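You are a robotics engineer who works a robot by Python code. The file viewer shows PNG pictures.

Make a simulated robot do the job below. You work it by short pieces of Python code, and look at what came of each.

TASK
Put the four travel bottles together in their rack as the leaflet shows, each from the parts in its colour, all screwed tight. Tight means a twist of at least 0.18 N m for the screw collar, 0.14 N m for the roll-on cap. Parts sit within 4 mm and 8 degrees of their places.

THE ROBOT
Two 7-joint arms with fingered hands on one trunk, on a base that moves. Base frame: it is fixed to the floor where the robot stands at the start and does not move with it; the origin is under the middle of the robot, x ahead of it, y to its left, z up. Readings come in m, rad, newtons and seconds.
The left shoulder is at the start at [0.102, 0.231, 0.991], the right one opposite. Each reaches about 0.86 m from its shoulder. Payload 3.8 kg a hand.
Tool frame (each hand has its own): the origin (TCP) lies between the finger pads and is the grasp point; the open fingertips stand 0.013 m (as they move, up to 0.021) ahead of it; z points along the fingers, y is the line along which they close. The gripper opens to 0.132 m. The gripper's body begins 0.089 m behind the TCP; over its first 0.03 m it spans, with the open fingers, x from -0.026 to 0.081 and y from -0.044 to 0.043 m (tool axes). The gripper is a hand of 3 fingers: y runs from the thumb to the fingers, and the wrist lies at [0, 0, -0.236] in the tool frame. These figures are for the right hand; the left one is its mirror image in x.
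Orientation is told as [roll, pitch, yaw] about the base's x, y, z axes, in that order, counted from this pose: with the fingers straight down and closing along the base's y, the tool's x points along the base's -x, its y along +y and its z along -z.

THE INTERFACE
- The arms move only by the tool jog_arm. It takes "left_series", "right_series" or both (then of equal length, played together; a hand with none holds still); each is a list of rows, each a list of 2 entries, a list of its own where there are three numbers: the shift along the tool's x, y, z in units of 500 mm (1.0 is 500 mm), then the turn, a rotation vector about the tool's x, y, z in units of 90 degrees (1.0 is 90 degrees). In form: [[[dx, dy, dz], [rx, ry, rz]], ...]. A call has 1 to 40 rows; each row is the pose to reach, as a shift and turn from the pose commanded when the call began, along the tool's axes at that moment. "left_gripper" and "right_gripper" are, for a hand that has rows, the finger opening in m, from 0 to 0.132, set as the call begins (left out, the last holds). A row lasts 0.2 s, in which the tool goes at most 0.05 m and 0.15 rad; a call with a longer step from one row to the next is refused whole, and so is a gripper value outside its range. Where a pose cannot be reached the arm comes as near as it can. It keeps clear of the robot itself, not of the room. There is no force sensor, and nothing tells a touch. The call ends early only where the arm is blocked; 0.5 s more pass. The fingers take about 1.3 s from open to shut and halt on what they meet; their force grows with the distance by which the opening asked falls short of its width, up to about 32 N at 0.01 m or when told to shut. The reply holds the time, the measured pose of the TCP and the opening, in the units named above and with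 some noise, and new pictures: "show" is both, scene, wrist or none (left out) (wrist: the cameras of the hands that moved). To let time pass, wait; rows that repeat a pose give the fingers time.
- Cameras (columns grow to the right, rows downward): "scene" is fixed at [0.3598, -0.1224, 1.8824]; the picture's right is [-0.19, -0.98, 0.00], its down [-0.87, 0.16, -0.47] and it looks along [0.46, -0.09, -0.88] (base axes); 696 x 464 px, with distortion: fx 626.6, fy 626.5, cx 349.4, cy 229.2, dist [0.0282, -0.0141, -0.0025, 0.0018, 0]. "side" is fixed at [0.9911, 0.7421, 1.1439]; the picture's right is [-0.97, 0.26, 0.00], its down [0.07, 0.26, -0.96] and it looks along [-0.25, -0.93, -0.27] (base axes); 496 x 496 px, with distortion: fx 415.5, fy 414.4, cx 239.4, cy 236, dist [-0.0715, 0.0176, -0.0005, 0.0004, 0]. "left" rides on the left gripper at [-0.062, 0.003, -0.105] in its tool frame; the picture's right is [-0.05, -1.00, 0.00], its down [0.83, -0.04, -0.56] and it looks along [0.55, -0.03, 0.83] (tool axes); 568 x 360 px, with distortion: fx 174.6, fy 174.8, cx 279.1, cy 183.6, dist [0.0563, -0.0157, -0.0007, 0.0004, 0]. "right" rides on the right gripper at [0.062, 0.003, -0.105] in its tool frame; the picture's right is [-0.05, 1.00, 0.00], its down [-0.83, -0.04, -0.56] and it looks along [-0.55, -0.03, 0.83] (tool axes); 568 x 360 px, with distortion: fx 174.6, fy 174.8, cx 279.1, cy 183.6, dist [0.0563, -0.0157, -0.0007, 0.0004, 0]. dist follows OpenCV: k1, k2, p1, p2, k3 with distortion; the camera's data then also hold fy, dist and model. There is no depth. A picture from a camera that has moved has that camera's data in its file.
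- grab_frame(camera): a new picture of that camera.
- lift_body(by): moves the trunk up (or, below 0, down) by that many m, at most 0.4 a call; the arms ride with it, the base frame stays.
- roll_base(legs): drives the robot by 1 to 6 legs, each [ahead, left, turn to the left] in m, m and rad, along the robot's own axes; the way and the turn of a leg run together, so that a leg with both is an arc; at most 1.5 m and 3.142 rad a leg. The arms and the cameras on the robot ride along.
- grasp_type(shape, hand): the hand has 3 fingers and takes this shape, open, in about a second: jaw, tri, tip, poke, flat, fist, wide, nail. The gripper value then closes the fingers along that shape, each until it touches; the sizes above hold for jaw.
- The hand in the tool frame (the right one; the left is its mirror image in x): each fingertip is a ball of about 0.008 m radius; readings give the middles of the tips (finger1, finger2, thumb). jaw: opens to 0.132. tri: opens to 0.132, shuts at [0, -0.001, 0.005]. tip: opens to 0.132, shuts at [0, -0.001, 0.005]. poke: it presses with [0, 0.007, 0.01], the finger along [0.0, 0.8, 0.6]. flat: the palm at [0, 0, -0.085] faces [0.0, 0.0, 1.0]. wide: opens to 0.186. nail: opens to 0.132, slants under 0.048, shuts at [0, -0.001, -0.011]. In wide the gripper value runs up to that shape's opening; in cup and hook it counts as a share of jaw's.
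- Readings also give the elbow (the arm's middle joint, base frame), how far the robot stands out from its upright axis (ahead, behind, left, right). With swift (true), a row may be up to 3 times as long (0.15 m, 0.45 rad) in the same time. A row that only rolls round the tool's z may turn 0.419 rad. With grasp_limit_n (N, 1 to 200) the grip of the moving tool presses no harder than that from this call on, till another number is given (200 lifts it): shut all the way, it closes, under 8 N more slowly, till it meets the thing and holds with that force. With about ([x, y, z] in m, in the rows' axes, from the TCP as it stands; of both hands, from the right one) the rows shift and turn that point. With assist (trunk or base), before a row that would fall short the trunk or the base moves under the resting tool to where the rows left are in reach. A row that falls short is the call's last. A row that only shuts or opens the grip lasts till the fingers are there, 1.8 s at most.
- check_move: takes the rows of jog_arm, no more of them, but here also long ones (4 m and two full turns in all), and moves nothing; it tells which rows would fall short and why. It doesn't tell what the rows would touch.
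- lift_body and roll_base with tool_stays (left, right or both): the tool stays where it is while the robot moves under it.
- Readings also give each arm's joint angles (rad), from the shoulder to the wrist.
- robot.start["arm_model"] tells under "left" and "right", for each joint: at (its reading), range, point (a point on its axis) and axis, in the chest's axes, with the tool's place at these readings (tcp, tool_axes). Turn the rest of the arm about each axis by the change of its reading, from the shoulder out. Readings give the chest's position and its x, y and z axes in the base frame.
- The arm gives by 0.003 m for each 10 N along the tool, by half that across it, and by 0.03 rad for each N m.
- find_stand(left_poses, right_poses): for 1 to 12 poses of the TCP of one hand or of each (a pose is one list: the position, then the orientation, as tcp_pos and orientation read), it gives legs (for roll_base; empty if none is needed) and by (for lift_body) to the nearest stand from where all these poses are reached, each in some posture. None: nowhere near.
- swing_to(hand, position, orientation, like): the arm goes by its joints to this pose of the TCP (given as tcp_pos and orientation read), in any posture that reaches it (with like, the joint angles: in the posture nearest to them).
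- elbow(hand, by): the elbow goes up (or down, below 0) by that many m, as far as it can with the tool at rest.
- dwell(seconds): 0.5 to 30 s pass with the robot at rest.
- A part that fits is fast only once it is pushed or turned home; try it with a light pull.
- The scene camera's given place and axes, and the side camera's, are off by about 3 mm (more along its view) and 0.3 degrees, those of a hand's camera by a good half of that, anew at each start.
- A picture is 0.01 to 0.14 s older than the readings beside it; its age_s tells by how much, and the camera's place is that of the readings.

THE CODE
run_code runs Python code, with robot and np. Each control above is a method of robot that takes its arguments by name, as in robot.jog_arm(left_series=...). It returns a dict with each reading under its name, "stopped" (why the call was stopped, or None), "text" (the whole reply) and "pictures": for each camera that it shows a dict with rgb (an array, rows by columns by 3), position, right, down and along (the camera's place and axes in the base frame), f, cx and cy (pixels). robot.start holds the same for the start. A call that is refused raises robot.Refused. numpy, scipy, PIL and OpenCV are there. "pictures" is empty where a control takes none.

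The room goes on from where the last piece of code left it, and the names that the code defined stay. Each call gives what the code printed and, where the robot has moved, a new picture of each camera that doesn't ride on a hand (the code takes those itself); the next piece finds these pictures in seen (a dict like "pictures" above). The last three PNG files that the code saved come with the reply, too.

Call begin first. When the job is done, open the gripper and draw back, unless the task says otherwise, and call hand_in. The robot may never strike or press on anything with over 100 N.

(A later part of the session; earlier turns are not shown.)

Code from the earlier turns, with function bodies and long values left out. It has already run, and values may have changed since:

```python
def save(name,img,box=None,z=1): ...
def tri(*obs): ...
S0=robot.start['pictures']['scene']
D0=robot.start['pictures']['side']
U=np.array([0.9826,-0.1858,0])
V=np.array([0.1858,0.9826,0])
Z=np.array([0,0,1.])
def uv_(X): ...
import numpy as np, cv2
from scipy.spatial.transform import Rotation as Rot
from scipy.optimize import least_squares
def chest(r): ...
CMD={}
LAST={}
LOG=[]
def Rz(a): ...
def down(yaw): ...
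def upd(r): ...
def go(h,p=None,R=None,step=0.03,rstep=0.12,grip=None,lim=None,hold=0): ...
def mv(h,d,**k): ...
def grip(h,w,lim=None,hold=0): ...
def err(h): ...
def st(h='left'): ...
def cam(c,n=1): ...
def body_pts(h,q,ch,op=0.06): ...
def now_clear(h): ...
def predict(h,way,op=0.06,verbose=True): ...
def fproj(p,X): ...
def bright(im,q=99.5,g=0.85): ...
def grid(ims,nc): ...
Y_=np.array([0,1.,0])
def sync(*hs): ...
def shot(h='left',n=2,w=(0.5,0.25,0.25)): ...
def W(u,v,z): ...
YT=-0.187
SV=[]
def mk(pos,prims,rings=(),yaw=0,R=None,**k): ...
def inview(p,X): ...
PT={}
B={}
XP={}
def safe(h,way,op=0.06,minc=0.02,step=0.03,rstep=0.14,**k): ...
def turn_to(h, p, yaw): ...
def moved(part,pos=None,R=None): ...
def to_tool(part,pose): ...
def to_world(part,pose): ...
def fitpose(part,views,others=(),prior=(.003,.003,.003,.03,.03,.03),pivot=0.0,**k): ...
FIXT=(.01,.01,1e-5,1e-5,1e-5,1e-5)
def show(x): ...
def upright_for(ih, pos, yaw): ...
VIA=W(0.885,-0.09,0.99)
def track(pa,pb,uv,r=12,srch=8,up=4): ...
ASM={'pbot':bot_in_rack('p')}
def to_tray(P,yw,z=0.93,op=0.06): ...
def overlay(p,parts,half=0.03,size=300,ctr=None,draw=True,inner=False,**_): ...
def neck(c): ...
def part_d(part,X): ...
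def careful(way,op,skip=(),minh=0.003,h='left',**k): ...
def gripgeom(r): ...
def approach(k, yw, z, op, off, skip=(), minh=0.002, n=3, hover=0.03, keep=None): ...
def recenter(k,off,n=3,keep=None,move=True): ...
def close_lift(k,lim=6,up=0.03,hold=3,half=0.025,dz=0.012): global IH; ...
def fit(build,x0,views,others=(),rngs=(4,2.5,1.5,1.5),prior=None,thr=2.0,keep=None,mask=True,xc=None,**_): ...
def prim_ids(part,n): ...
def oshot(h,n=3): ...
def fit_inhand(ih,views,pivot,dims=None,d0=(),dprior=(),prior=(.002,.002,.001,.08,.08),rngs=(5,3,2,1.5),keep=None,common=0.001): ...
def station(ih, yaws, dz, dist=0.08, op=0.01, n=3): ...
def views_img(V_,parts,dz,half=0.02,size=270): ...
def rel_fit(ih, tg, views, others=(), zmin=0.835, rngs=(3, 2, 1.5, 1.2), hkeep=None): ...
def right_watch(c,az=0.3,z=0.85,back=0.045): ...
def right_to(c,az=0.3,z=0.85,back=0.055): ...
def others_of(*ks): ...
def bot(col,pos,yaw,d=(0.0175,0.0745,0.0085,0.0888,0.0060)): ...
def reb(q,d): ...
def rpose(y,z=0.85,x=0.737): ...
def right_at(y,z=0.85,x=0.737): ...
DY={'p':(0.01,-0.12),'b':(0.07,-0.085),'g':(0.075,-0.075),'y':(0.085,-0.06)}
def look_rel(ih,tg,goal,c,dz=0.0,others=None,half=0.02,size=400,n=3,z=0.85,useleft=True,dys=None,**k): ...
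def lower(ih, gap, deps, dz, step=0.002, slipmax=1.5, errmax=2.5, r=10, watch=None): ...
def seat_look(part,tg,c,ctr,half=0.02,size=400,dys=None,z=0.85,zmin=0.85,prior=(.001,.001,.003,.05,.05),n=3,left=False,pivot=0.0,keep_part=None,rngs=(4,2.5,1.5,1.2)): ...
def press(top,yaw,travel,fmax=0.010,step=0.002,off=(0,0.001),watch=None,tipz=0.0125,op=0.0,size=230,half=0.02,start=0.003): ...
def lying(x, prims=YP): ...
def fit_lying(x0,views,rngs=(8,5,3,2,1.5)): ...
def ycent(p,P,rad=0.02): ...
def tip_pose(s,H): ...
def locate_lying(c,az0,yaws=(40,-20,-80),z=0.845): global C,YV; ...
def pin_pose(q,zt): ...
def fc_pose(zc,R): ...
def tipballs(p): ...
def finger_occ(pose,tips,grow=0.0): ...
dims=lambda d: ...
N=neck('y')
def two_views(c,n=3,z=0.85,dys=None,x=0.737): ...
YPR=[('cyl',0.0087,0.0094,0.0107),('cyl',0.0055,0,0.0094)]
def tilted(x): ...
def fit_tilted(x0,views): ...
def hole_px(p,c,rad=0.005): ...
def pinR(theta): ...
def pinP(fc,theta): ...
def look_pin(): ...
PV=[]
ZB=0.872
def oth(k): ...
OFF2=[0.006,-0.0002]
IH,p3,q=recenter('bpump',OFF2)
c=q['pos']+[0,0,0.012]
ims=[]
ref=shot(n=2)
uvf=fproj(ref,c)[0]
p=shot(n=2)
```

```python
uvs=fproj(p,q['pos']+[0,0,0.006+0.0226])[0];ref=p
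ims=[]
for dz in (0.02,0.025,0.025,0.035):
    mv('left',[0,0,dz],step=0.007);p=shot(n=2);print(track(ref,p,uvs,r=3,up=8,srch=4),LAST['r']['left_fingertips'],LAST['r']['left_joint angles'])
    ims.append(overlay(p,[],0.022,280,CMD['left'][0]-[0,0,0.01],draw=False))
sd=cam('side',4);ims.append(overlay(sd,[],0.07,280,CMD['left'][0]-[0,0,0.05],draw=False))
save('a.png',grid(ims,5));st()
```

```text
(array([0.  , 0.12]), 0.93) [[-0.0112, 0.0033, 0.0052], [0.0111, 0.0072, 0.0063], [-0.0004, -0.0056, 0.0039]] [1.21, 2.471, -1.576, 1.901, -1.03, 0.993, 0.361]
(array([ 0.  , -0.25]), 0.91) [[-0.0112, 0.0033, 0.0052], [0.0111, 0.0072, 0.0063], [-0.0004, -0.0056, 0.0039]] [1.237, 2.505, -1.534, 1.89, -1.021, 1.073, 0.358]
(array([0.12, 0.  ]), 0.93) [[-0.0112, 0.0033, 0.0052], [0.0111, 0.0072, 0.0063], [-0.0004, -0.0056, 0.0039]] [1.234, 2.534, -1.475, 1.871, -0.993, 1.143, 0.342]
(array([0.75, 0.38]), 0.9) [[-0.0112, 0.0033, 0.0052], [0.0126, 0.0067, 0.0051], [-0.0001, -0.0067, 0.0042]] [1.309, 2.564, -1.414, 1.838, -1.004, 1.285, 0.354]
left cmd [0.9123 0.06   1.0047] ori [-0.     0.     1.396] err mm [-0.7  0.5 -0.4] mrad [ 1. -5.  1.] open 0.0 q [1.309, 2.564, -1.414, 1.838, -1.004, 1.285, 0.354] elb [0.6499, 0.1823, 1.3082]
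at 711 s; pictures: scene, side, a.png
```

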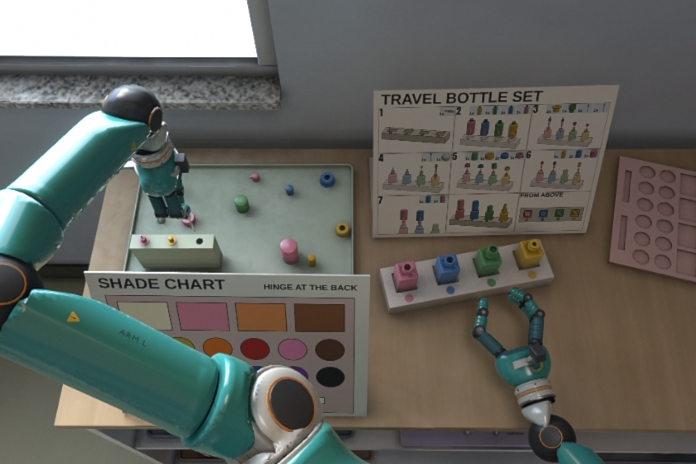

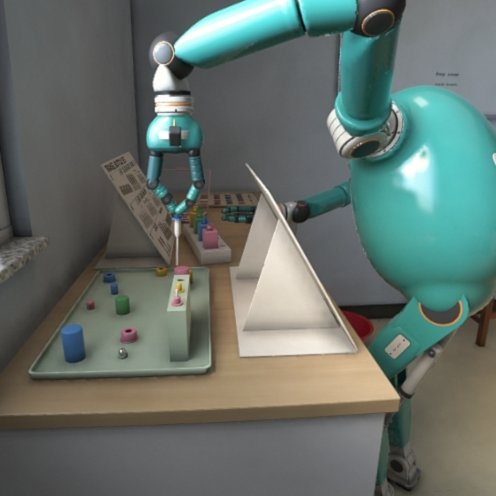

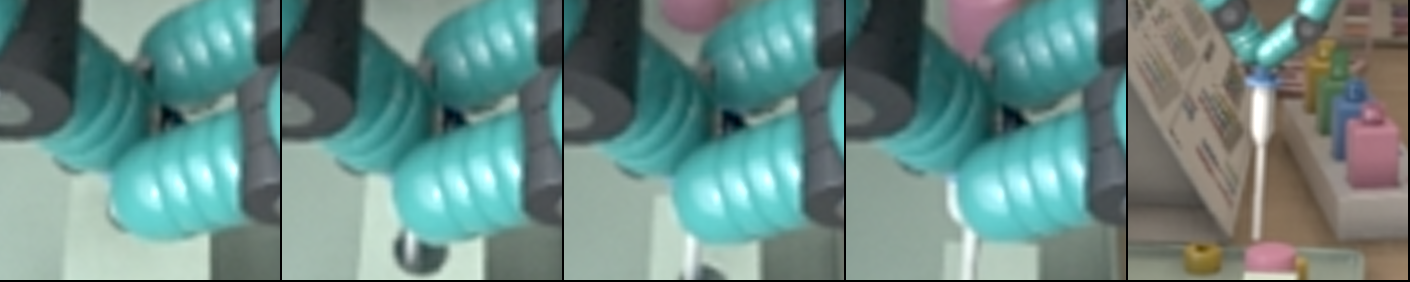

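```python
def pump_model(c,L=0.078): return mk([0,0,0],[('cyl',0.0088,0,0.0015),('cyl',0.005,0.0015,0.0101),('cyl',0.0047,-0.026,0),('cyl',0.0015,-L,-0.026)],nl=14,col=c+c+'**')
IH={**pump_model('b'),'pos':IH['pos'],'R':IH['R']};del PT['bpump'];N=neck('b')
def carry(c,yw,z,op=0.0):
    ym=(LAST['yaw']+yw)/2
    safe('left',turn_to('left',np.r_[VIA[:2],z],ym),op,step=0.02,rstep=0.1);R=down(yw)
    safe('left',turn_to('left',np.r_[(neck(c)-R@IH['pos'])[:2],z],yw),op,step=0.02,rstep=0.1)
carry('b',0.0,1.005);mv('left',[0,0,-0.015],step=0.008);st();print(LAST['r']['left_fingertips'])
RV=two_views('b',z=0.885)
save('a.png',grid([overlay(p,[to_world(IH,p['lpose']),ASM['bbot']],0.06,600,N+[0,0,0.05]) for p in RV],2))
```

```text
left cmd [ 0.7927 -0.3808  0.99  ] ori [-0.  0. -0.] err mm [-1.2  0.2 -0.2] mrad [2. 3. 5.] open 0.0 q [1.593, 1.312, -0.906, 1.782, -1.454, 1.782, 0.264] elb [0.8393, -0.0944, 1.1623]
[[-0.0112, 0.0033, 0.0052], [0.0114, 0.0059, 0.0047], [-0.0001, -0.0067, 0.0042]]
at 720 s; pictures: scene, side, a.png
```

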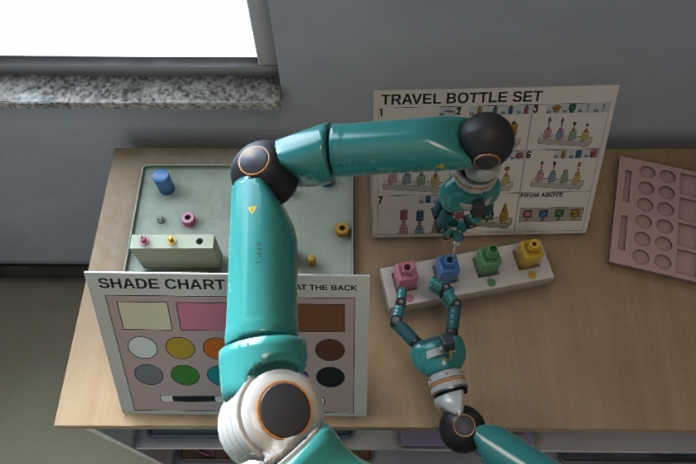

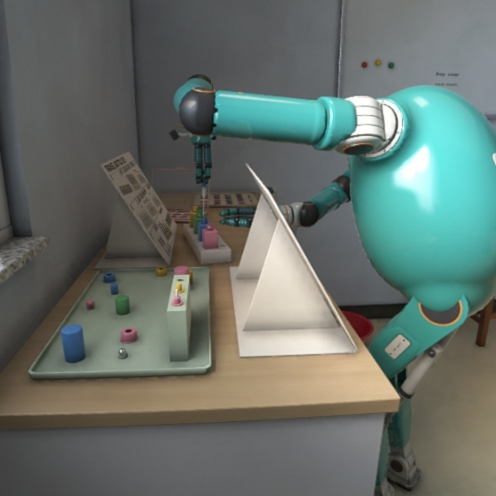

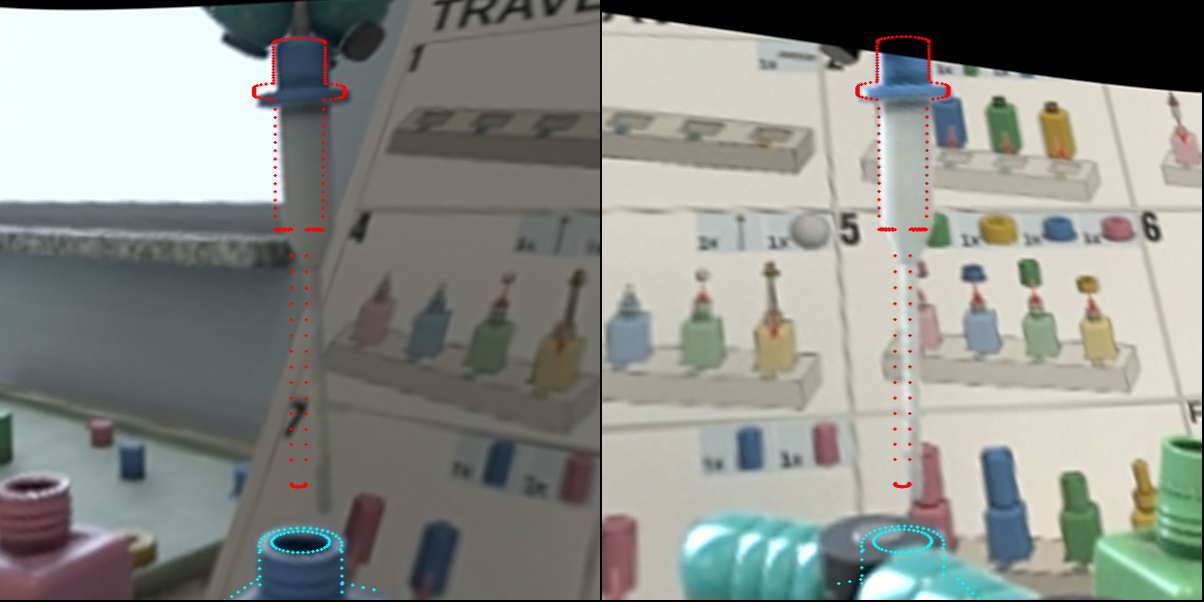

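```python
def ov_px(p,ctr,half,size,ab):
    ctr=np.array(ctr);c=np.array(p['position']);d=ctr-c;d/=np.linalg.norm(d)
    rt=np.cross(d,Z) if abs(d[2])<0.97 else np.array(p['right'])-d*(d@p['right']);rt/=np.linalg.norm(rt);dn=np.cross(d,rt);res=2*half/size
    return fproj(p,ctr+(ab[0]*res-half)*rt+(ab[1]*res-half)*dn)[0]
def ov_tri(V_,ctr,half,size,abs_): return tri(*[(p,ov_px(p,ctr,half,size,ab)) for p,ab in zip(V_,abs_)])
ctr=N+[0,0,0.05]
tip,r1=ov_tri(RV,ctr,0.06,600,[(325,512),(316,507)]);fl,r2=ov_tri(RV,ctr,0.06,600,[(303,100),(305,97)]);print(show(tip-N),show(r1),show(fl-N),show(r2),np.linalg.norm(fl-tip))
def axis_part(part,o,a):
    a=a/np.linalg.norm(a);e=np.cross(Y_,a);e/=np.linalg.norm(e);return moved(part,o,np.c_[e,np.cross(a,e),a])
LP_=float(np.linalg.norm(fl-tip))
def pump_model(c,L=LP_): return mk([0,0,0],[('cyl',0.0088,0,0.0018),('cyl',0.005,0.0018,0.0105),('cyl',0.0045,-0.025,0),('cyl',0.0014,-L,-0.032)],nl=14,col=c+c+'**')
IH=to_tool(axis_part(pump_model('b'),fl,fl-tip),RV[0]['lpose']);print(show(IH['pos']),show(IH['R'][:,2]))
w=upright_for(IH,N+[0,0,LP_+0.005],0.0);predict('left',[w,upright_for(IH,N,0.0)],0.0)
go('left',*w,step=0.003,rstep=0.02)
RV=two_views('b',z=0.875,dys=(0.085,-0.085))
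save('a.png',grid([overlay(p,[to_world(IH,p['lpose']),ASM['bbot']],0.05,600,N+[0,0,0.04]) for p in RV],2))
```

```text
[ 2.36 -4.5   5.99] [0.28 0.28] [-0.39 -0.88 89.49] [0.28 0.28] 0.08362611408872567
[ 6.04 -1.14 22.83] [  32.86   43.31 -998.52]
[ 0.7935 -0.3808  0.9888] (0.052, 'chart', 'upper') ikerr 0.0000 [ 1.6   1.29 -0.92  1.72 -1.43  1.82  0.24] [ 0.838 -0.102  1.159]
[ 0.7935 -0.3808  0.9002] (0.025, 'chart', 'upper') ikerr 0.0000 [ 1.45  1.26 -0.98  1.76 -1.55  1.65  0.23] [ 0.84  -0.095  1.123]
(0.008, 'chart', 'fing') 0.0 [ 1.21  0.21 -1.46  1.7   2.35  0.75  0.08]
Traceback (most recent call last):
  File "code93", line 16, in <module>
    RV=two_views('b',z=0.875,dys=(0.085,-0.085))
  File "code78", line 6, in two_views
    right_at(y,z,x);V_.append(oshot('right',n))
    ~~~~~~~~^^^^^^^
  File "code50", line 7, in right_at
    return careful([w],ROP,h='right',minh=0.006,step=0.035)
  File "code42", line 13, in careful
    safe(h,way,op,minc=0.008,**k);return c
    ~~~~^^^^^^^^^^^^^^^^^^^^^^^^^
RuntimeError: plan not clear
at 721 s; pictures: scene, side
```

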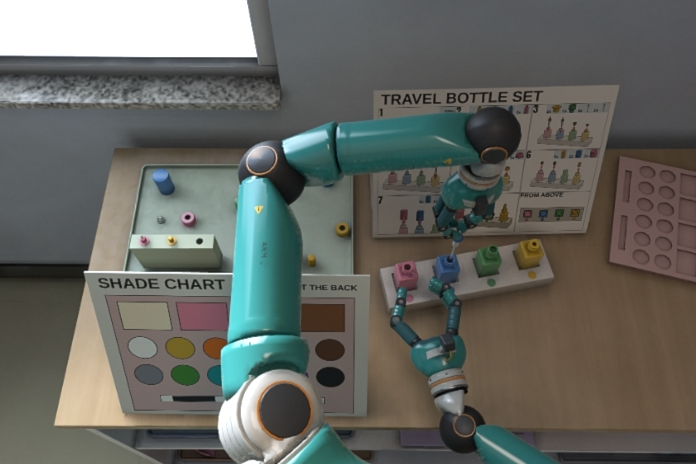

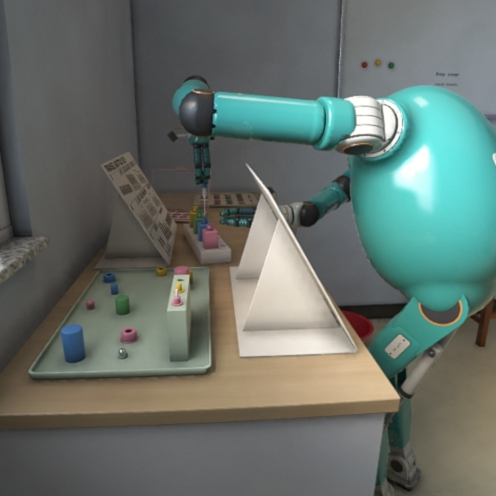

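```python
DY['p']=(-0.008,-0.125);DY['b']=(0.068,-0.085)
def elbow_to(z,h='left'):
    e=LAST['r'][h+'_elbow'][2]
    if abs(z-e)>0.015: upd(robot.elbow(hand=h,by=float(z-e)))
    st(h)
elbow_to(1.245)
RV=two_views('b',z=0.868)
save('a.png',grid([overlay(p,[to_world(IH,p['lpose']),ASM['bbot']],0.05,600,N+[0,0,0.04]) for p in RV],2))
```

```text
left cmd [ 0.7935 -0.3808  0.9888] ori [0.043 0.033 0.001] err mm [ 0.6 -0.2 -0.4] mrad [ 2.  2. -2.] open 0.0 q [2.154, 1.379, -1.682, 1.737, -1.197, 1.497, 0.15] elb [0.8226, -0.0941, 1.2509]
at 726 s; pictures: scene, side, a.png
```

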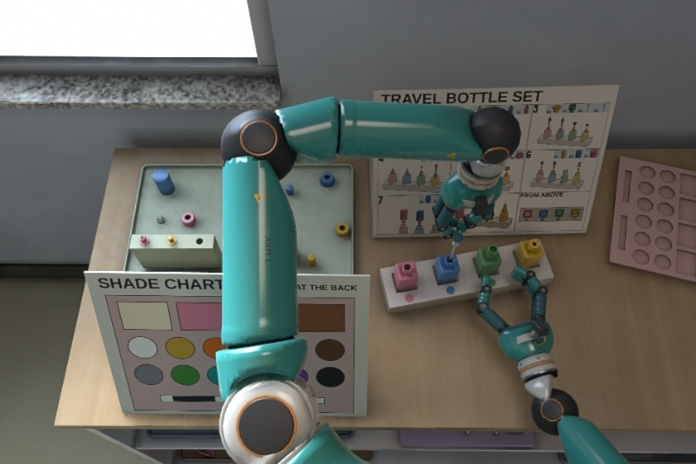

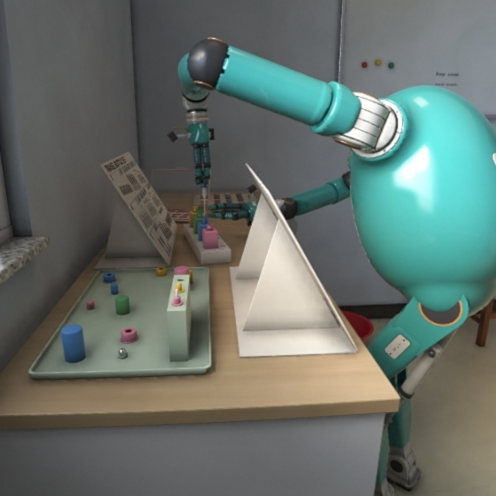

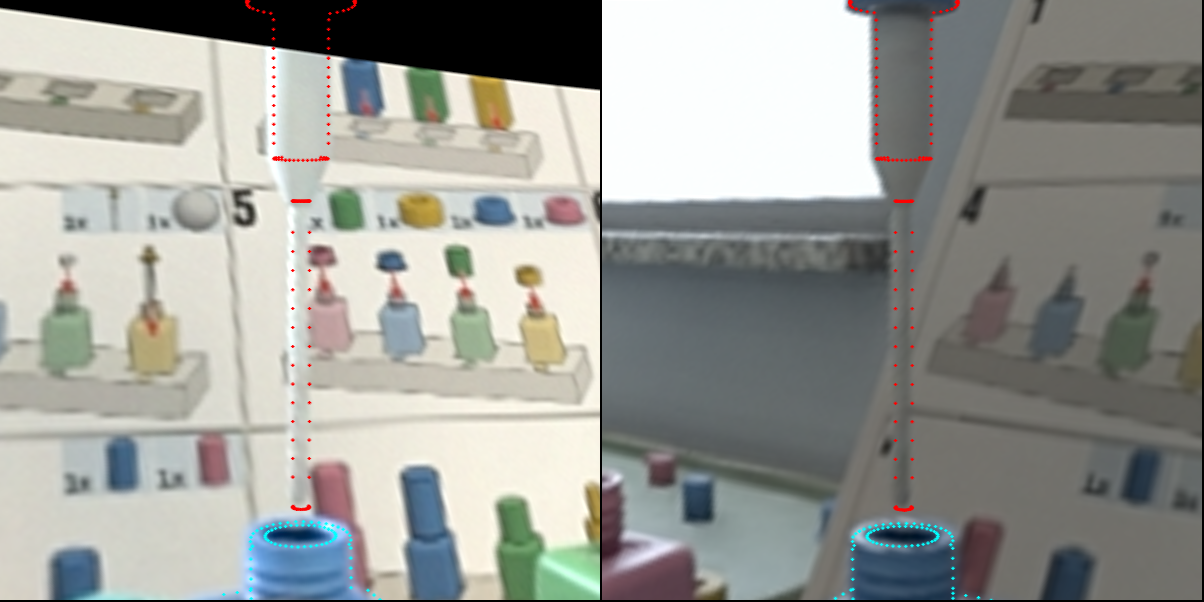

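```python
def sink_pump(c,hs,off=(0,0,0),yw=0.0):
    N=neck(c);ims=[]
    for h in hs:
        go('left',*upright_for(IH,N+np.array(off)+[0,0,h],yw),step=0.008 if h>0.034 else 0.003);e=err('left')[0];print(h,e.round(1),LAST['r']['left_fingertips'],now_clear('left'))
        ims.append(overlay(shot('right',1),[],0.03,230,N+[0,0,0.018],draw=False))
        if e[2]>2: print('halt');break
    return ims
right_at(N[1]-0.02,0.855)
ims=sink_pump('b',(0.06,0.033,0.024,0.015,0.005,0.001),(0,-0.0003,0))
save('a.png',grid(ims,6))
```

```text
0.06 [-0.1  1.1 -0.5] [[-0.0112, 0.0033, 0.0052], [0.0114, 0.0059, 0.0047], [-0.0001, -0.0067, 0.0042]] (0.104, 'chart', 'fing')
0.033 [ 0.4 -0.8 -0.7] [[-0.0112, 0.0033, 0.0052], [0.0114, 0.0059, 0.0047], [-0.0001, -0.0067, 0.0042]] (0.101, 'chart', 'upper')
0.024 [-0.2  1.1 -0.4] [[-0.0112, 0.0033, 0.0052], [0.0114, 0.0059, 0.0047], [-0.0001, -0.0067, 0.0042]] (0.099, 'chart', 'upper')
0.015 [-0.5  0.1 -0.2] [[-0.0112, 0.0033, 0.0052], [0.0114, 0.0059, 0.0047], [-0.0001, -0.0067, 0.0042]] (0.096, 'chart', 'upper')
0.005 [ 0.6 -0.7  0.9] [[-0.0112, 0.0033, 0.0052], [0.0114, 0.0059, 0.0047], [-0.0001, -0.0067, 0.0042]] (0.094, 'chart', 'upper')
0.001 [-0.2 -1.2 -0.4] [[-0.0112, 0.0033, 0.0052], [0.0114, 0.0059, 0.0047], [-0.0001, -0.0067, 0.0042]] (0.093, 'chart', 'upper')
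at 734 s; pictures: scene, side, a.png
```

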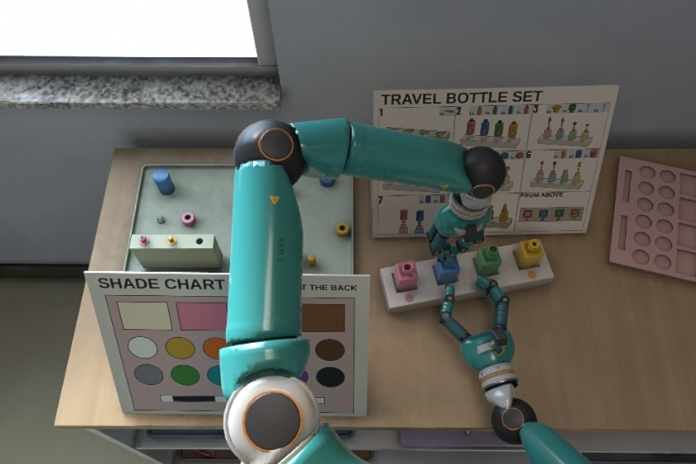

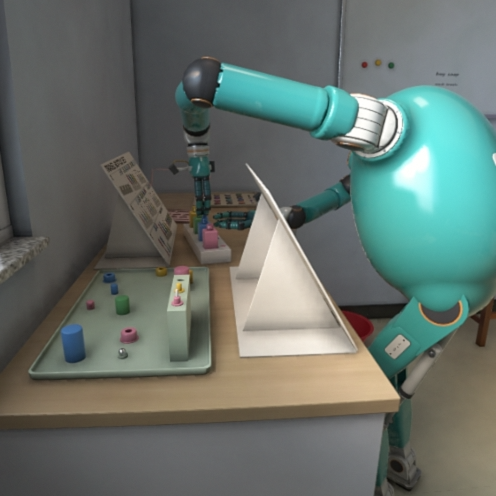

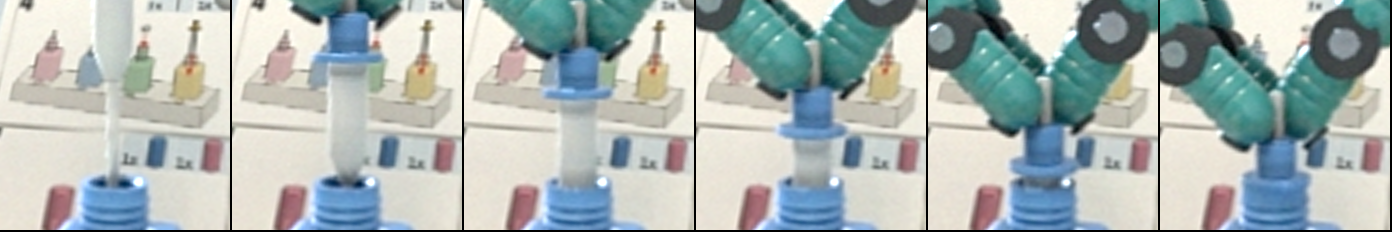

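```python
go('left',*upright_for(IH,N+[0,-0.0003,0.0002],0.0));grip('left',0.02,hold=2);mv('left',[0,0,0.04],step=0.01)
def pump_top(c): return mk(neck(c),[('cyl',0.0088,0,0.0018),('cyl',0.005,0.0018,0.0105),('cyl',0.0018,0.0105,0.0226)],nl=8,col=c+c+'*')
ASM['bpump']=pump_top('b')
i0=[overlay(p,[ASM['bpump'],ASM['bbot']],0.022,330,N+[0,0,0.006],draw=dr) for p in [shot('right',3)] for dr in (0,1)]
right_at(-0.45,0.86,0.70)
to_tray(PT['ppump']['pos'],np.radians(80),0.935,0.02)
IH,p2,q=approach('ppump',np.radians(80),0.8937,0.016,OFF2)
grip('left',0.005,lim=3,hold=2);IH,p3,q=recenter('ppump',OFF2);print(LAST['r']['left_fingertips'],now_clear('left'));st()
c=q['pos']+[0,0,0.012]
predict('left',[(CMD['left'][0]+[0,0,0.11],CMD['left'][1]),(np.r_[VIA[:2],1.005],down(0.7))],0.0)
save('a.png',grid(i0+[overlay(p3,[q]+tipballs(p3),0.022,330,c,inner=True)],3))
```

```text
STOPPED: stopped in row 12 (left hand): the arm was blocked; the commanded pose is now the measured one
time: 746.3
left_tcp_pos: [0.9101, 0.041, 0.9889]
left_orientation: [-0.001, -0.021, 1.193]
left_opening: 0.0195
left_shape: jaw
left_fingertips: [[-0.0122, 0.018, 0.0052], [0.0123, 0.0189, 0.0062], [0.0, -0.0192, 0.0045]]
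left_joint angles: [-0.553, 1.272, 1.241, 1.85, -1.59, 1.976, 0.485]
left_elbow: [0.7065, 0.2245, 1.1112]
right_tcp_pos: [0.7007, -0.448, 0.8596]
right_orientation: [-1.797, 1.5
Traceback (most recent call last):
  File "code96", line 7, in <module>
    to_tray(PT['ppump']['pos'],np.radians(80),0.935,0.02)
    ~~~~~~~^^^^^^^^^^^^^^^^^^^^^^^^^^^^^^^^^^^^^^^^^^^^^^
  File "code32", line 10, in to_tray
    safe('left',turn_to('left',VIA,ym),op);safe('left',turn_to('left',[P[0],P[1],0.985],yw),op);safe('left',[(np.array([P[0],P[1],z]),down(yw))],op)
                                           ~~~~^^^^^^^^^^^^^^^^^^^^^^^^^^^^^^^^^^^^^^^^^^^^^^^^
RuntimeError: stopped
at 746 s; pictures: scene, side
```

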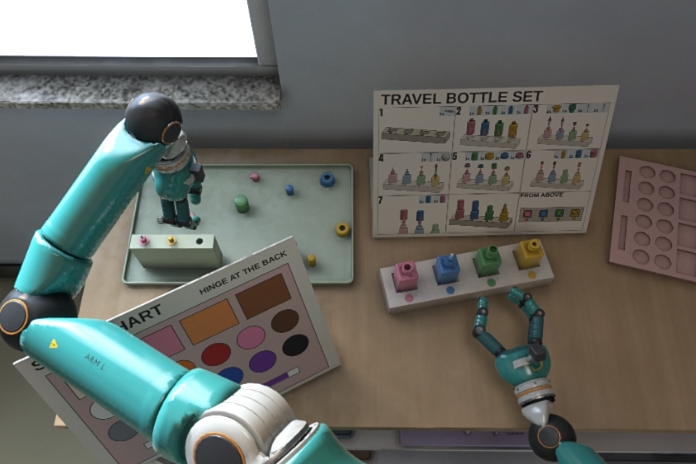

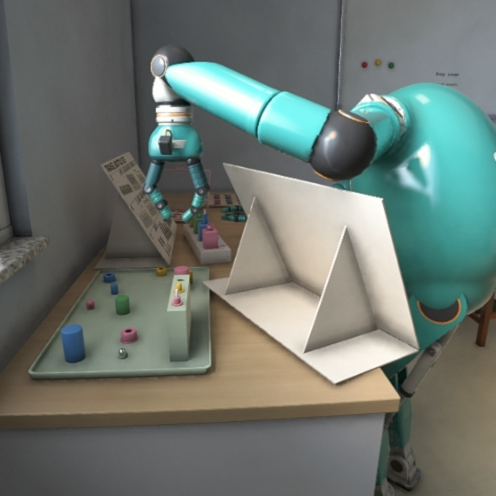

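```python
print(LAST['r']['text'])
S1=cam('scene',3);D1=cam('side',3);Lp=shot('left',2);Rp=shot('right',2)
save('a.png',D1['rgb'],(190,100,450,420),3.5);save('b.png',S1['rgb'],(0,215,380,464),3.2)
save('c.png',grid([bright(Lp['rgb']),bright(Rp['rgb'])],2))
for l in LOG[-5:]: print(l[0],l[1][0],l[3])
```

```text
time: 746.3
left_tcp_pos: [0.9101, 0.041, 0.9889]
left_orientation: [-0.001, -0.021, 1.193]
left_opening: 0.0195
left_shape: jaw
left_fingertips: [[-0.0122, 0.018, 0.0052], [0.0123, 0.0189, 0.0062], [0.0, -0.0192, 0.0045]]
left_joint angles: [-0.553, 1.272, 1.241, 1.85, -1.59, 1.976, 0.485]
left_elbow: [0.7065, 0.2245, 1.1112]
right_tcp_pos: [0.7007, -0.448, 0.8596]
right_orientation: [-1.797, 1.57, 1.393]
right_opening: 0.0412
right_shape: jaw
right_fingertips: [[0.0125, 0.0279, 0.0045], [-0.0128, 0.0271, 0.005], [-0.0005, -0.0293, 0.0039]]
right_joint angles: [1.117, 0.517, -1.292, 1.669, 2.053, 0.403, 0.424]
right_elbow: [0.1907, -0.5557, 0.9262]
left joints allow a turn about the tool's z of: [3.491, -2.443]
trunk travel left (down, up): [-0.43, 0.052]
robot x, y, heading: [0.2869, -0.1321, -0.969]
stands out: [0.538, 0.28, 0.688, 0.376]
chest position: [0.2969, -0.1486, 1.1331]
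chest axes: [[0.5342, -0.7793, -0.3277], [0.8248, 0.5655, -0.0003], [0.1855, -0.2701, 0.9448]]
stopped in row 12 (left hand): the arm was blocked; the commanded pose is now the measured one
left [ 0.7935 -0.3811  0.9004] [1.981, 1.333, -1.717, 1.768, -1.311, 1.314, 0.18]
left [ 0.7935 -0.3811  0.9404] [2.049, 1.354, -1.707, 1.761, -1.26, 1.388, 0.166]
right [ 0.7  -0.45  0.86] [1.143, 0.534, -1.3, 1.695, 2.087, 0.421, 0.4]
left [ 0.7935 -0.3811  0.99  ] [2.124, 1.374, -1.653, 1.735, -1.206, 1.504, 0.154]
left [ 0.8529 -0.2529  0.99  ] [2.098, 1.798, -1.684, 1.95, -1.288, 1.496, 0.649]
at 746 s; pictures: a.png, b.png, c.png
```

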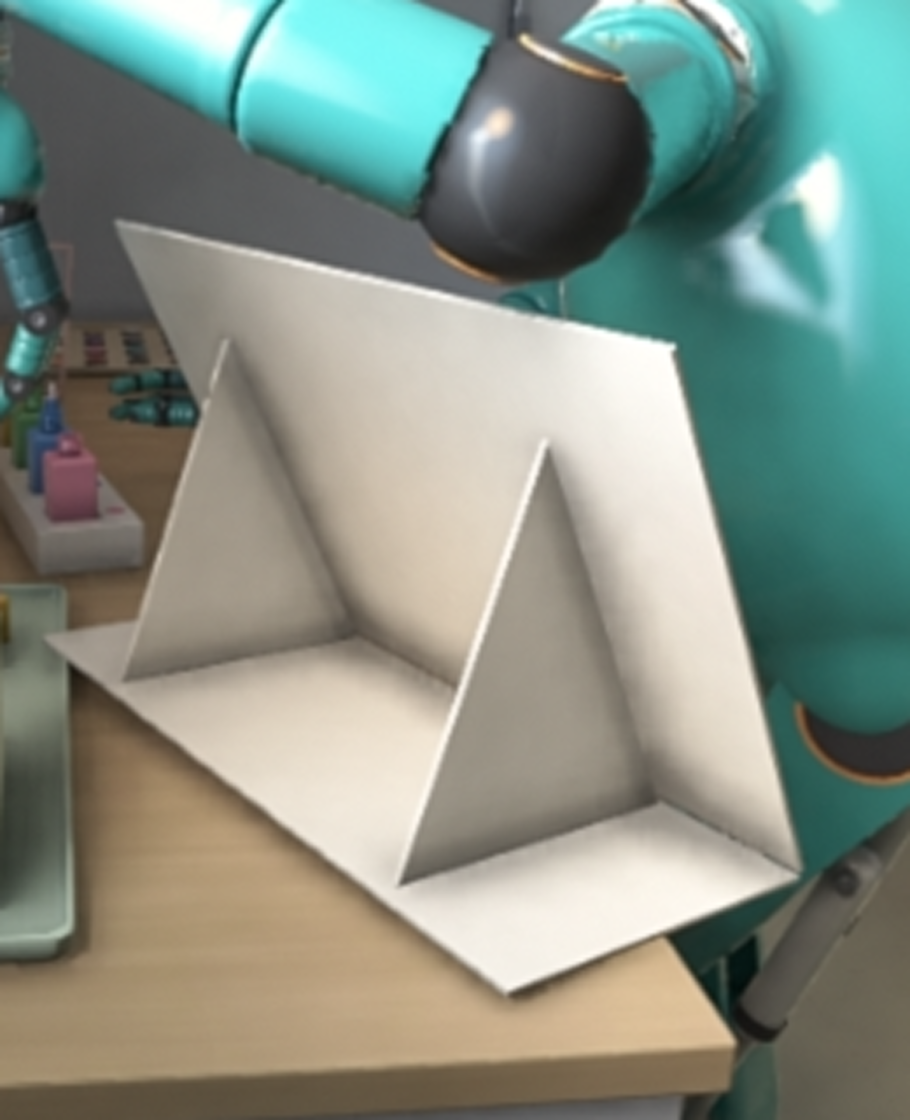

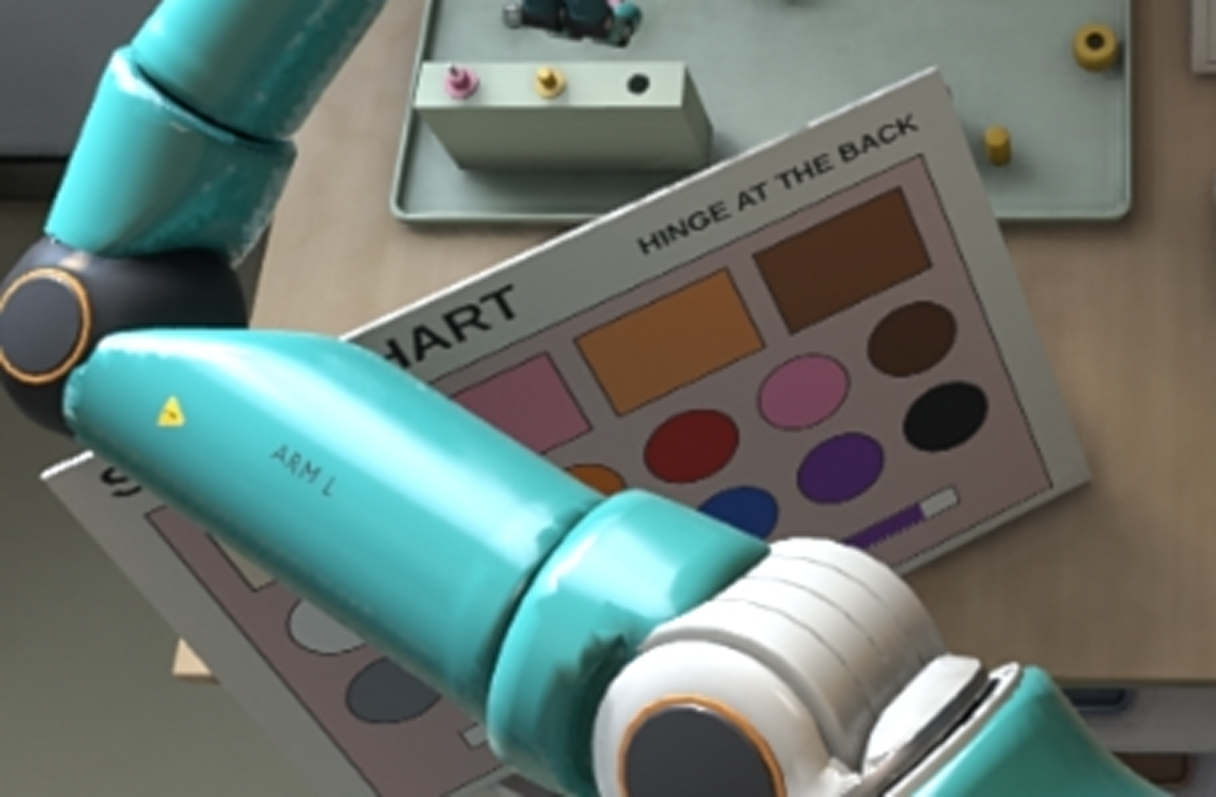

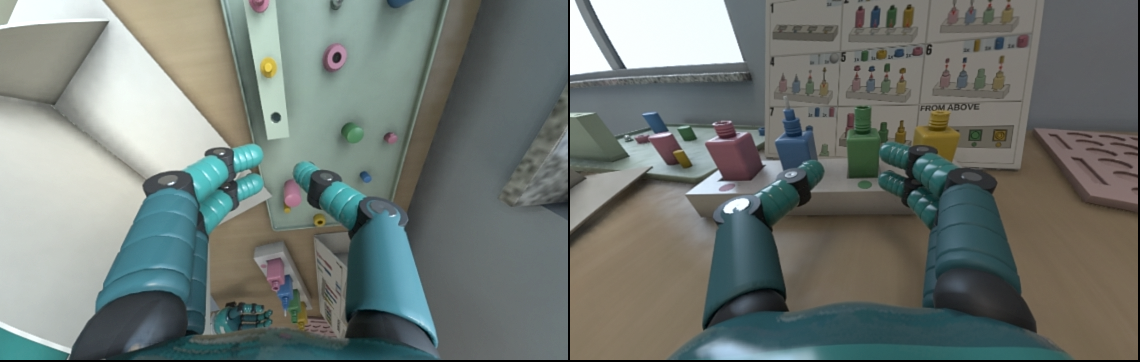

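```python
def sa(u,v): return (190+(u+.5)/3.5-.5,100+(v+.5)/3.5-.5)
def sb2(u,v): return ((u+.5)/3.2-.5,215+(v+.5)/3.2-.5)
# chart frame: origin mid of front bottom edge, x back, y left
def chart_pts(g):
    w,d,tx,tz=g
    return {'TR':(tx,-w,tz),'TL':(tx,w,tz),'FR':(0,-w,0),'FL':(0,w,0),'BR':(d,-w,0),'BL':(d,w,0)}
ob0=[('TL',S0,(85,272)),('TR',S0,(369,275)),('FL',S0,(124,414)),('FR',S0,(367,417)),('TR',D0,(246,163)),('FL',D0,(357,352)),('BL',D0,(240,357)),('BR',D0,(230,267))]
ob1=[('TR',S1,sb2(935,67)),('TL',S1,sb2(42,474)),('FR',S1,sb2(1090,480)),('TR',D1,sa(118,222)),('TL',D1,sa(674,345)),('BR',D1,sa(46,640)),('BL',D1,sa(508,993)),('FL',D1,sa(802,876)),('BR',Lp,(270,195))]
def f(x):
    P=chart_pts(x[:4]);r=[]
    for n,p,uv in ob0: r+=list(fproj(p,Rz(x[7])@P[n]+x[4:7])[0]-uv)
    for n,p,uv in ob1: r+=list(fproj(p,Rot.from_rotvec(x[11:14]).as_matrix()@P[n]+x[8:11])[0]-uv)
    return r
s=least_squares(f,[0.21,0.2,0.15,0.26,*W(0.595,0.125,0.782),YT,*W(0.56,0.2,0.782),0,0,0.25],loss='soft_l1');x=s.x;print(np.round(s.fun,1));print(x)
CG=x[:4].copy();C0=(x[4:7].copy(),Rz(x[7]));C1=(x[8:11].copy(),Rot.from_rotvec(x[11:14]).as_matrix())
for n,P in chart_pts(CG).items(): print(n,uv_(C0[0]+C0[1]@P),uv_(C1[0]+C1[1]@P))
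print('mid',uv_(C0[0]+C0[1]@[0.09,0,0.08]),uv_(C1[0]+C1[1]@[0.09,0,0.08]),np.degrees(x[13]-x[7]))
for k in ('pcap','ybulb','ycol','ppump','ypip'):
    q,xx=fitpose({**PT[k],'col':k[0] if k not in('ppump',) else PT[k]['col']},[Lp],oth(k),prior=FIXT,mask=True);print(k,show(xx[:2]),fit.info)
save('a.png',np.abs(S1['rgb'].astype(int)-S0['rgb']).astype(np.uint8),(110,140,380,300),4)
```

```text
[-0.4 -0.2  1.1  0.2  0.   0.1 -1.1  0.  -0.1  0.3 -0.2 -0.2  0.4 -0.4 -0.7  0.9 -0.1  0.  -0.7  0.7 -0.2  0.9  0.   0.  -0.8  0.  -0.1  0.7  0.4 -0.2 -0.8
 -0.2  1.2  0.7]
[ 0.2078  0.1907  0.1494  0.2648  0.6085  0.0133  0.7798 -0.1992  0.6033  0.0367  0.7813 -0.0174 -0.0452  0.2873]
TR [ 0.7423 -0.0834  1.0447] [0.8007 0.032  1.057 ]
TL [0.7474 0.3321 1.0447] [0.6112 0.4017 1.0472]
FR [ 0.5929 -0.0816  0.7798] [ 0.6807 -0.0367  0.7862]
FL [0.598  0.334  0.7798] [0.4912 0.333  0.7764]
BR [ 0.7836 -0.084   0.7798] [0.8502 0.0504 0.7943]
BL [0.7888 0.3316 0.7798] [0.6607 0.4201 0.7845]
mid [0.6854 0.1251 0.8598] [0.6621 0.1894 0.865 ] 27.876643812788775
pcap [-0.22  0.75] ([47], 0.14)
ybulb [-0.86  1.08] ([38], 0.1)
ycol [0.07 0.76] ([94], 0.17)
ppump [-0.12  0.06] ([30], 0.09)
ypip [-0.18  0.23] ([82], 0.04)
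at 746 s; pictures: a.png
```

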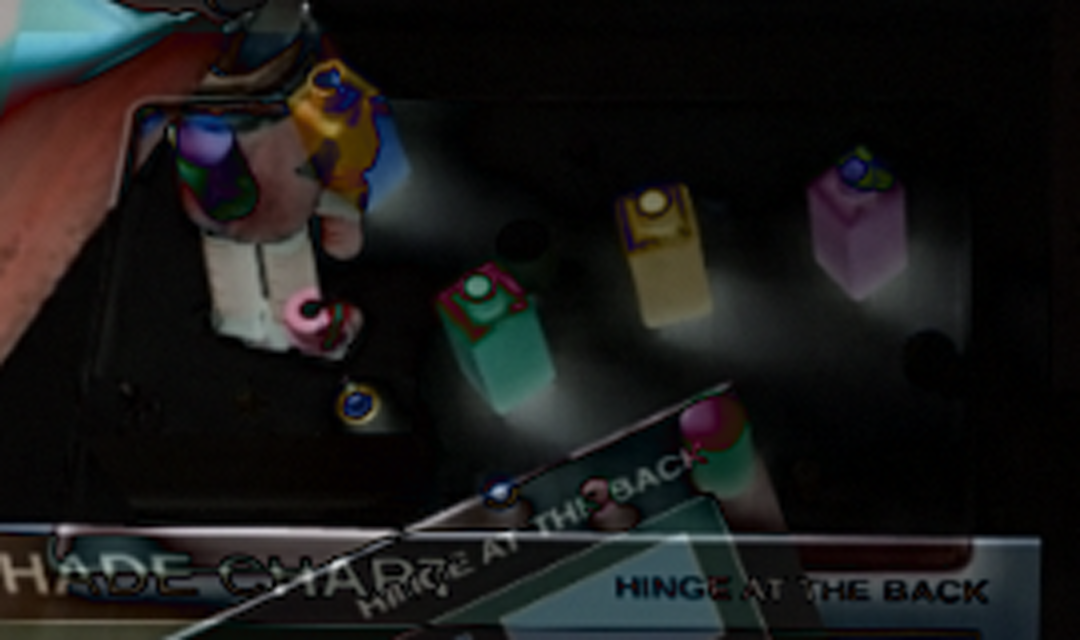

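```python
def chart_parts(C):
    w,d,tx,tz=CG;L=np.hypot(tx,tz);zs=np.array([tx,0,tz])/L;Rs=np.c_[np.cross(Y_,zs),Y_,zs]
    return [mk(C[0],[('rbox',0.003,0,L)],R=C[1]@Rs,ry=w),mk(C[0]+C[1]@[d/2,0,0],[('rbox',d/2,0,0.004)],R=C[1],ry=w)]
def chart_clear(h,q,ch,C,op=0.06):
    L=body_pts(h,q,ch,op);X=np.array([l[0] for l in L]);rr=np.array([l[1] for l in L]);d=np.min([part_d(pt,X) for pt in chart_parts(C)],0)-rr;i=d.argmin();return round(float(d[i]),3),L[i][2]
def cc(h='left'): r=LAST['r'];return chart_clear(h,r[h+'_joint angles'],chest(r),C1)
print(cc())
upd(robot.elbow(hand='left',by=0.08));st();print(cc())
upd(robot.lift_body(by=0.045));sync();st();print(cc(),LAST['r']['chest position'])
```

```text
(0.012, 'upper')
left cmd [0.9101 0.041  0.9889] ori [-0.001 -0.021  1.193] err mm [ 0.6 -0.6  1. ] mrad [-0. -1. -2.] open 0.0195 q [-1.028, 1.344, 1.403, 1.841, -1.408, 1.669, 0.461] elb [0.6901, 0.2371, 1.1917]
(0.089, 'upper')
left cmd [0.9099 0.0406 1.0325] ori [ 0.001 -0.02   1.191] err mm [0. 0. 0.] mrad [0. 0. 0.] open 0.0195 q [-0.66, 1.407, 1.079, 1.778, -1.555, 1.881, 0.51] elb [0.7082, 0.2385, 1.1784]
(0.08, 'upper') [0.278, -0.1227, 1.1782]
at 749 s; pictures: scene, side
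```

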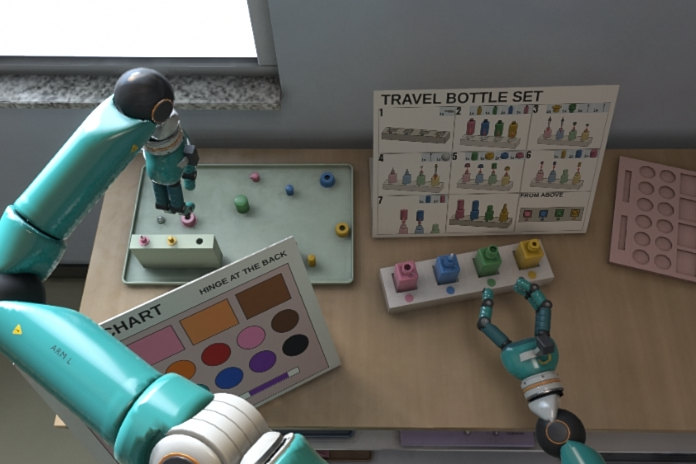

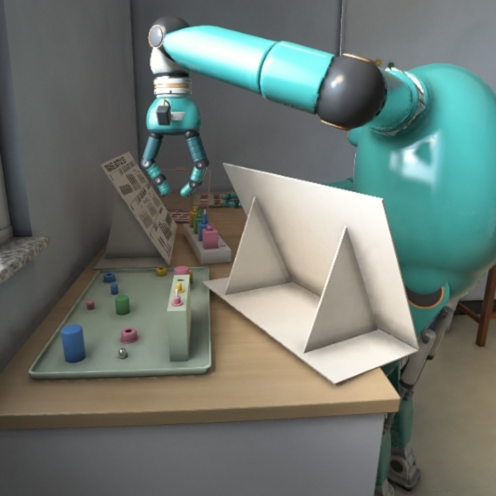

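```python
import inspect
ps=cam('scene');pd=cam('side')
save('a.png',ps['rgb'],None,2);save('b.png',pd['rgb'],None,2)
print(chart_parts(C1)[0].keys() if isinstance(chart_parts(C1),list) else type(chart_parts(C1)))
P=chart_pts(CG);print(P)
print(robot.start['arm_model']['left'])
```

```text
dict_keys(['pos', 'R', 'prims', 'rings', 'ry'])
{'TR': (np.float64(0.14939255904955326), np.float64(-0.2077885305123508), np.float64(0.26481224149711374)), 'TL': (np.float64(0.14939255904955326), np.float64(0.2077885305123508), np.float64(0.26481224149711374)), 'FR': (0, np.float64(-0.2077885305123508), 0), 'FL': (0, np.float64(0.2077885305123508), 0), 'BR': (np.float64(0.1907493316538161), np.float64(-0.2077885305123508), 0), 'BL': (np.float64(0.1907493316538161), np.float64(0.2077885305123508), 0)}
{'at': [2.89899, 0.90932, -1.38981, 1.35385, -0.8765, 2.00992, -0.33144], 'range': [[-1.15192, 2.96706], [-0.40143, 2.56563], [-2.56563, 2.56563], [0.03491, 2.51327], [-2.86234, 2.86234], [-2.00713, 2.00713], [-3.00197, 3.00197]], 'point': [[0.02, 0.1739, 0.0], [0.0249, 0.231, 0.0384], [0.044, 0.2612, 0.1283], [0.0872, 0.3035, 0.3477], [0.0935, 0.237, 0.4218], [0.0943, 0.0638, 0.5265], [0.1253, 0.0638, 0.4811]], 'axis': [[0.0, -0.9553, -0.2955], [-0.9707, -0.071, 0.2295], [-0.197, -0.3115, -0.9296], [0.9796, -0.1008, -0.1738], [-0.0037, 0.8557, -0.5174], [0.7812, 0.3255, 0.5327], [-0.5635, 0.0003, 0.8261]], 'slides': [False, False, False, False, False, False, False], 'tcp': [0.2275, 0.0638, 0.3312], 'tool_axes': [[-0.8261, -0.0001, -0.5635], [0.0001, 1.0, -0.0003], [0.5635, -0.0003, -0.8261]]}
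at 749 s; pictures: a.png, b.png
```

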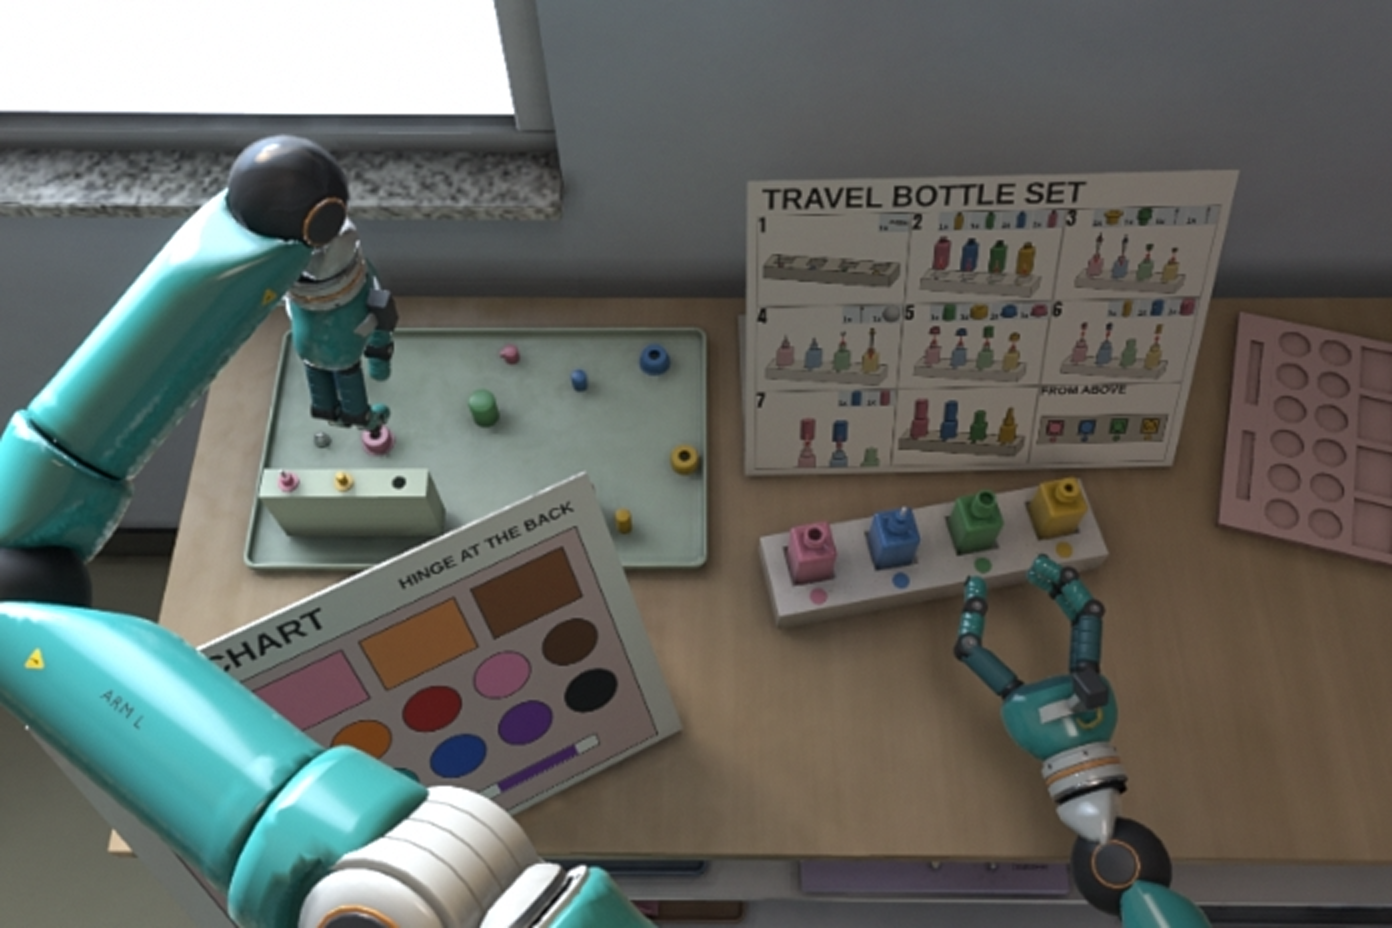

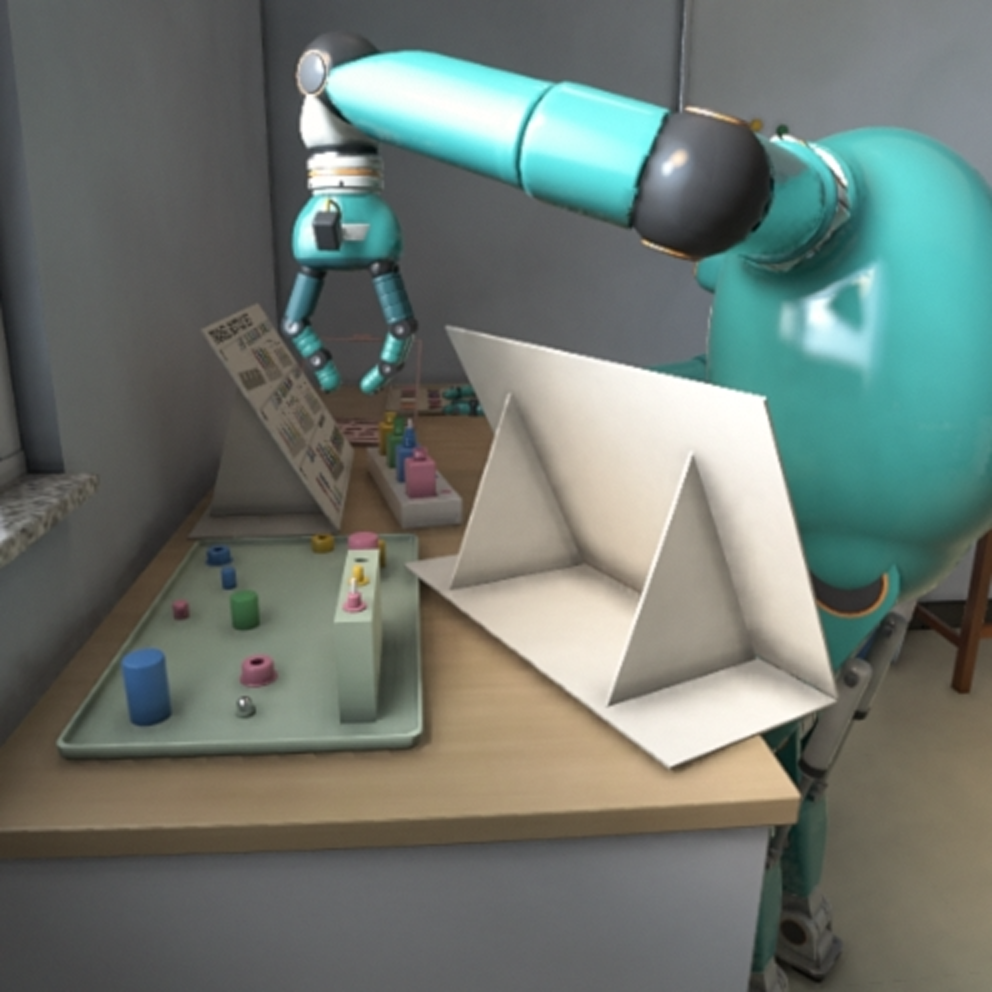

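```python
for i in range(3):
    mv('left',[0,0,0.028],step=0.014)
    st('left');print('cc',cc())
    if np.min(cc() if not isinstance(cc(),tuple) else cc()[0])<0.05: break
```

```text
left cmd [0.9099 0.0406 1.0605] ori [ 0.001 -0.02   1.191] err mm [ 0.5 -2.3  2.1] mrad [-5. -4.  3.] open 0.0195 q [-0.794, 1.459, 1.223, 1.752, -1.478, 1.878, 0.51] elb [0.7064, 0.2362, 1.2072]
cc (0.101, 'fing')
left cmd [0.9099 0.0406 1.0885] ori [ 0.001 -0.02   1.191] err mm [ 0.1 -0.3  2.1] mrad [-3. -1.  1.] open 0.0195 q [-0.78, 1.489, 1.286, 1.714, -1.464, 1.955, 0.506] elb [0.7113, 0.2334, 1.2128]
cc (0.109, 'tip')
left cmd [0.9099 0.0406 1.1165] ori [ 0.001 -0.02   1.191] err mm [ 0.5 -1.5  1.9] mrad [-3. -1.  1.] open 0.0195 q [-0.819, 1.538, 1.358, 1.662, -1.438, 2.0, 0.501] elb [0.713, 0.2248, 1.2255]
cc (0.12, 'tip')
at 751 s; pictures: scene, side
```

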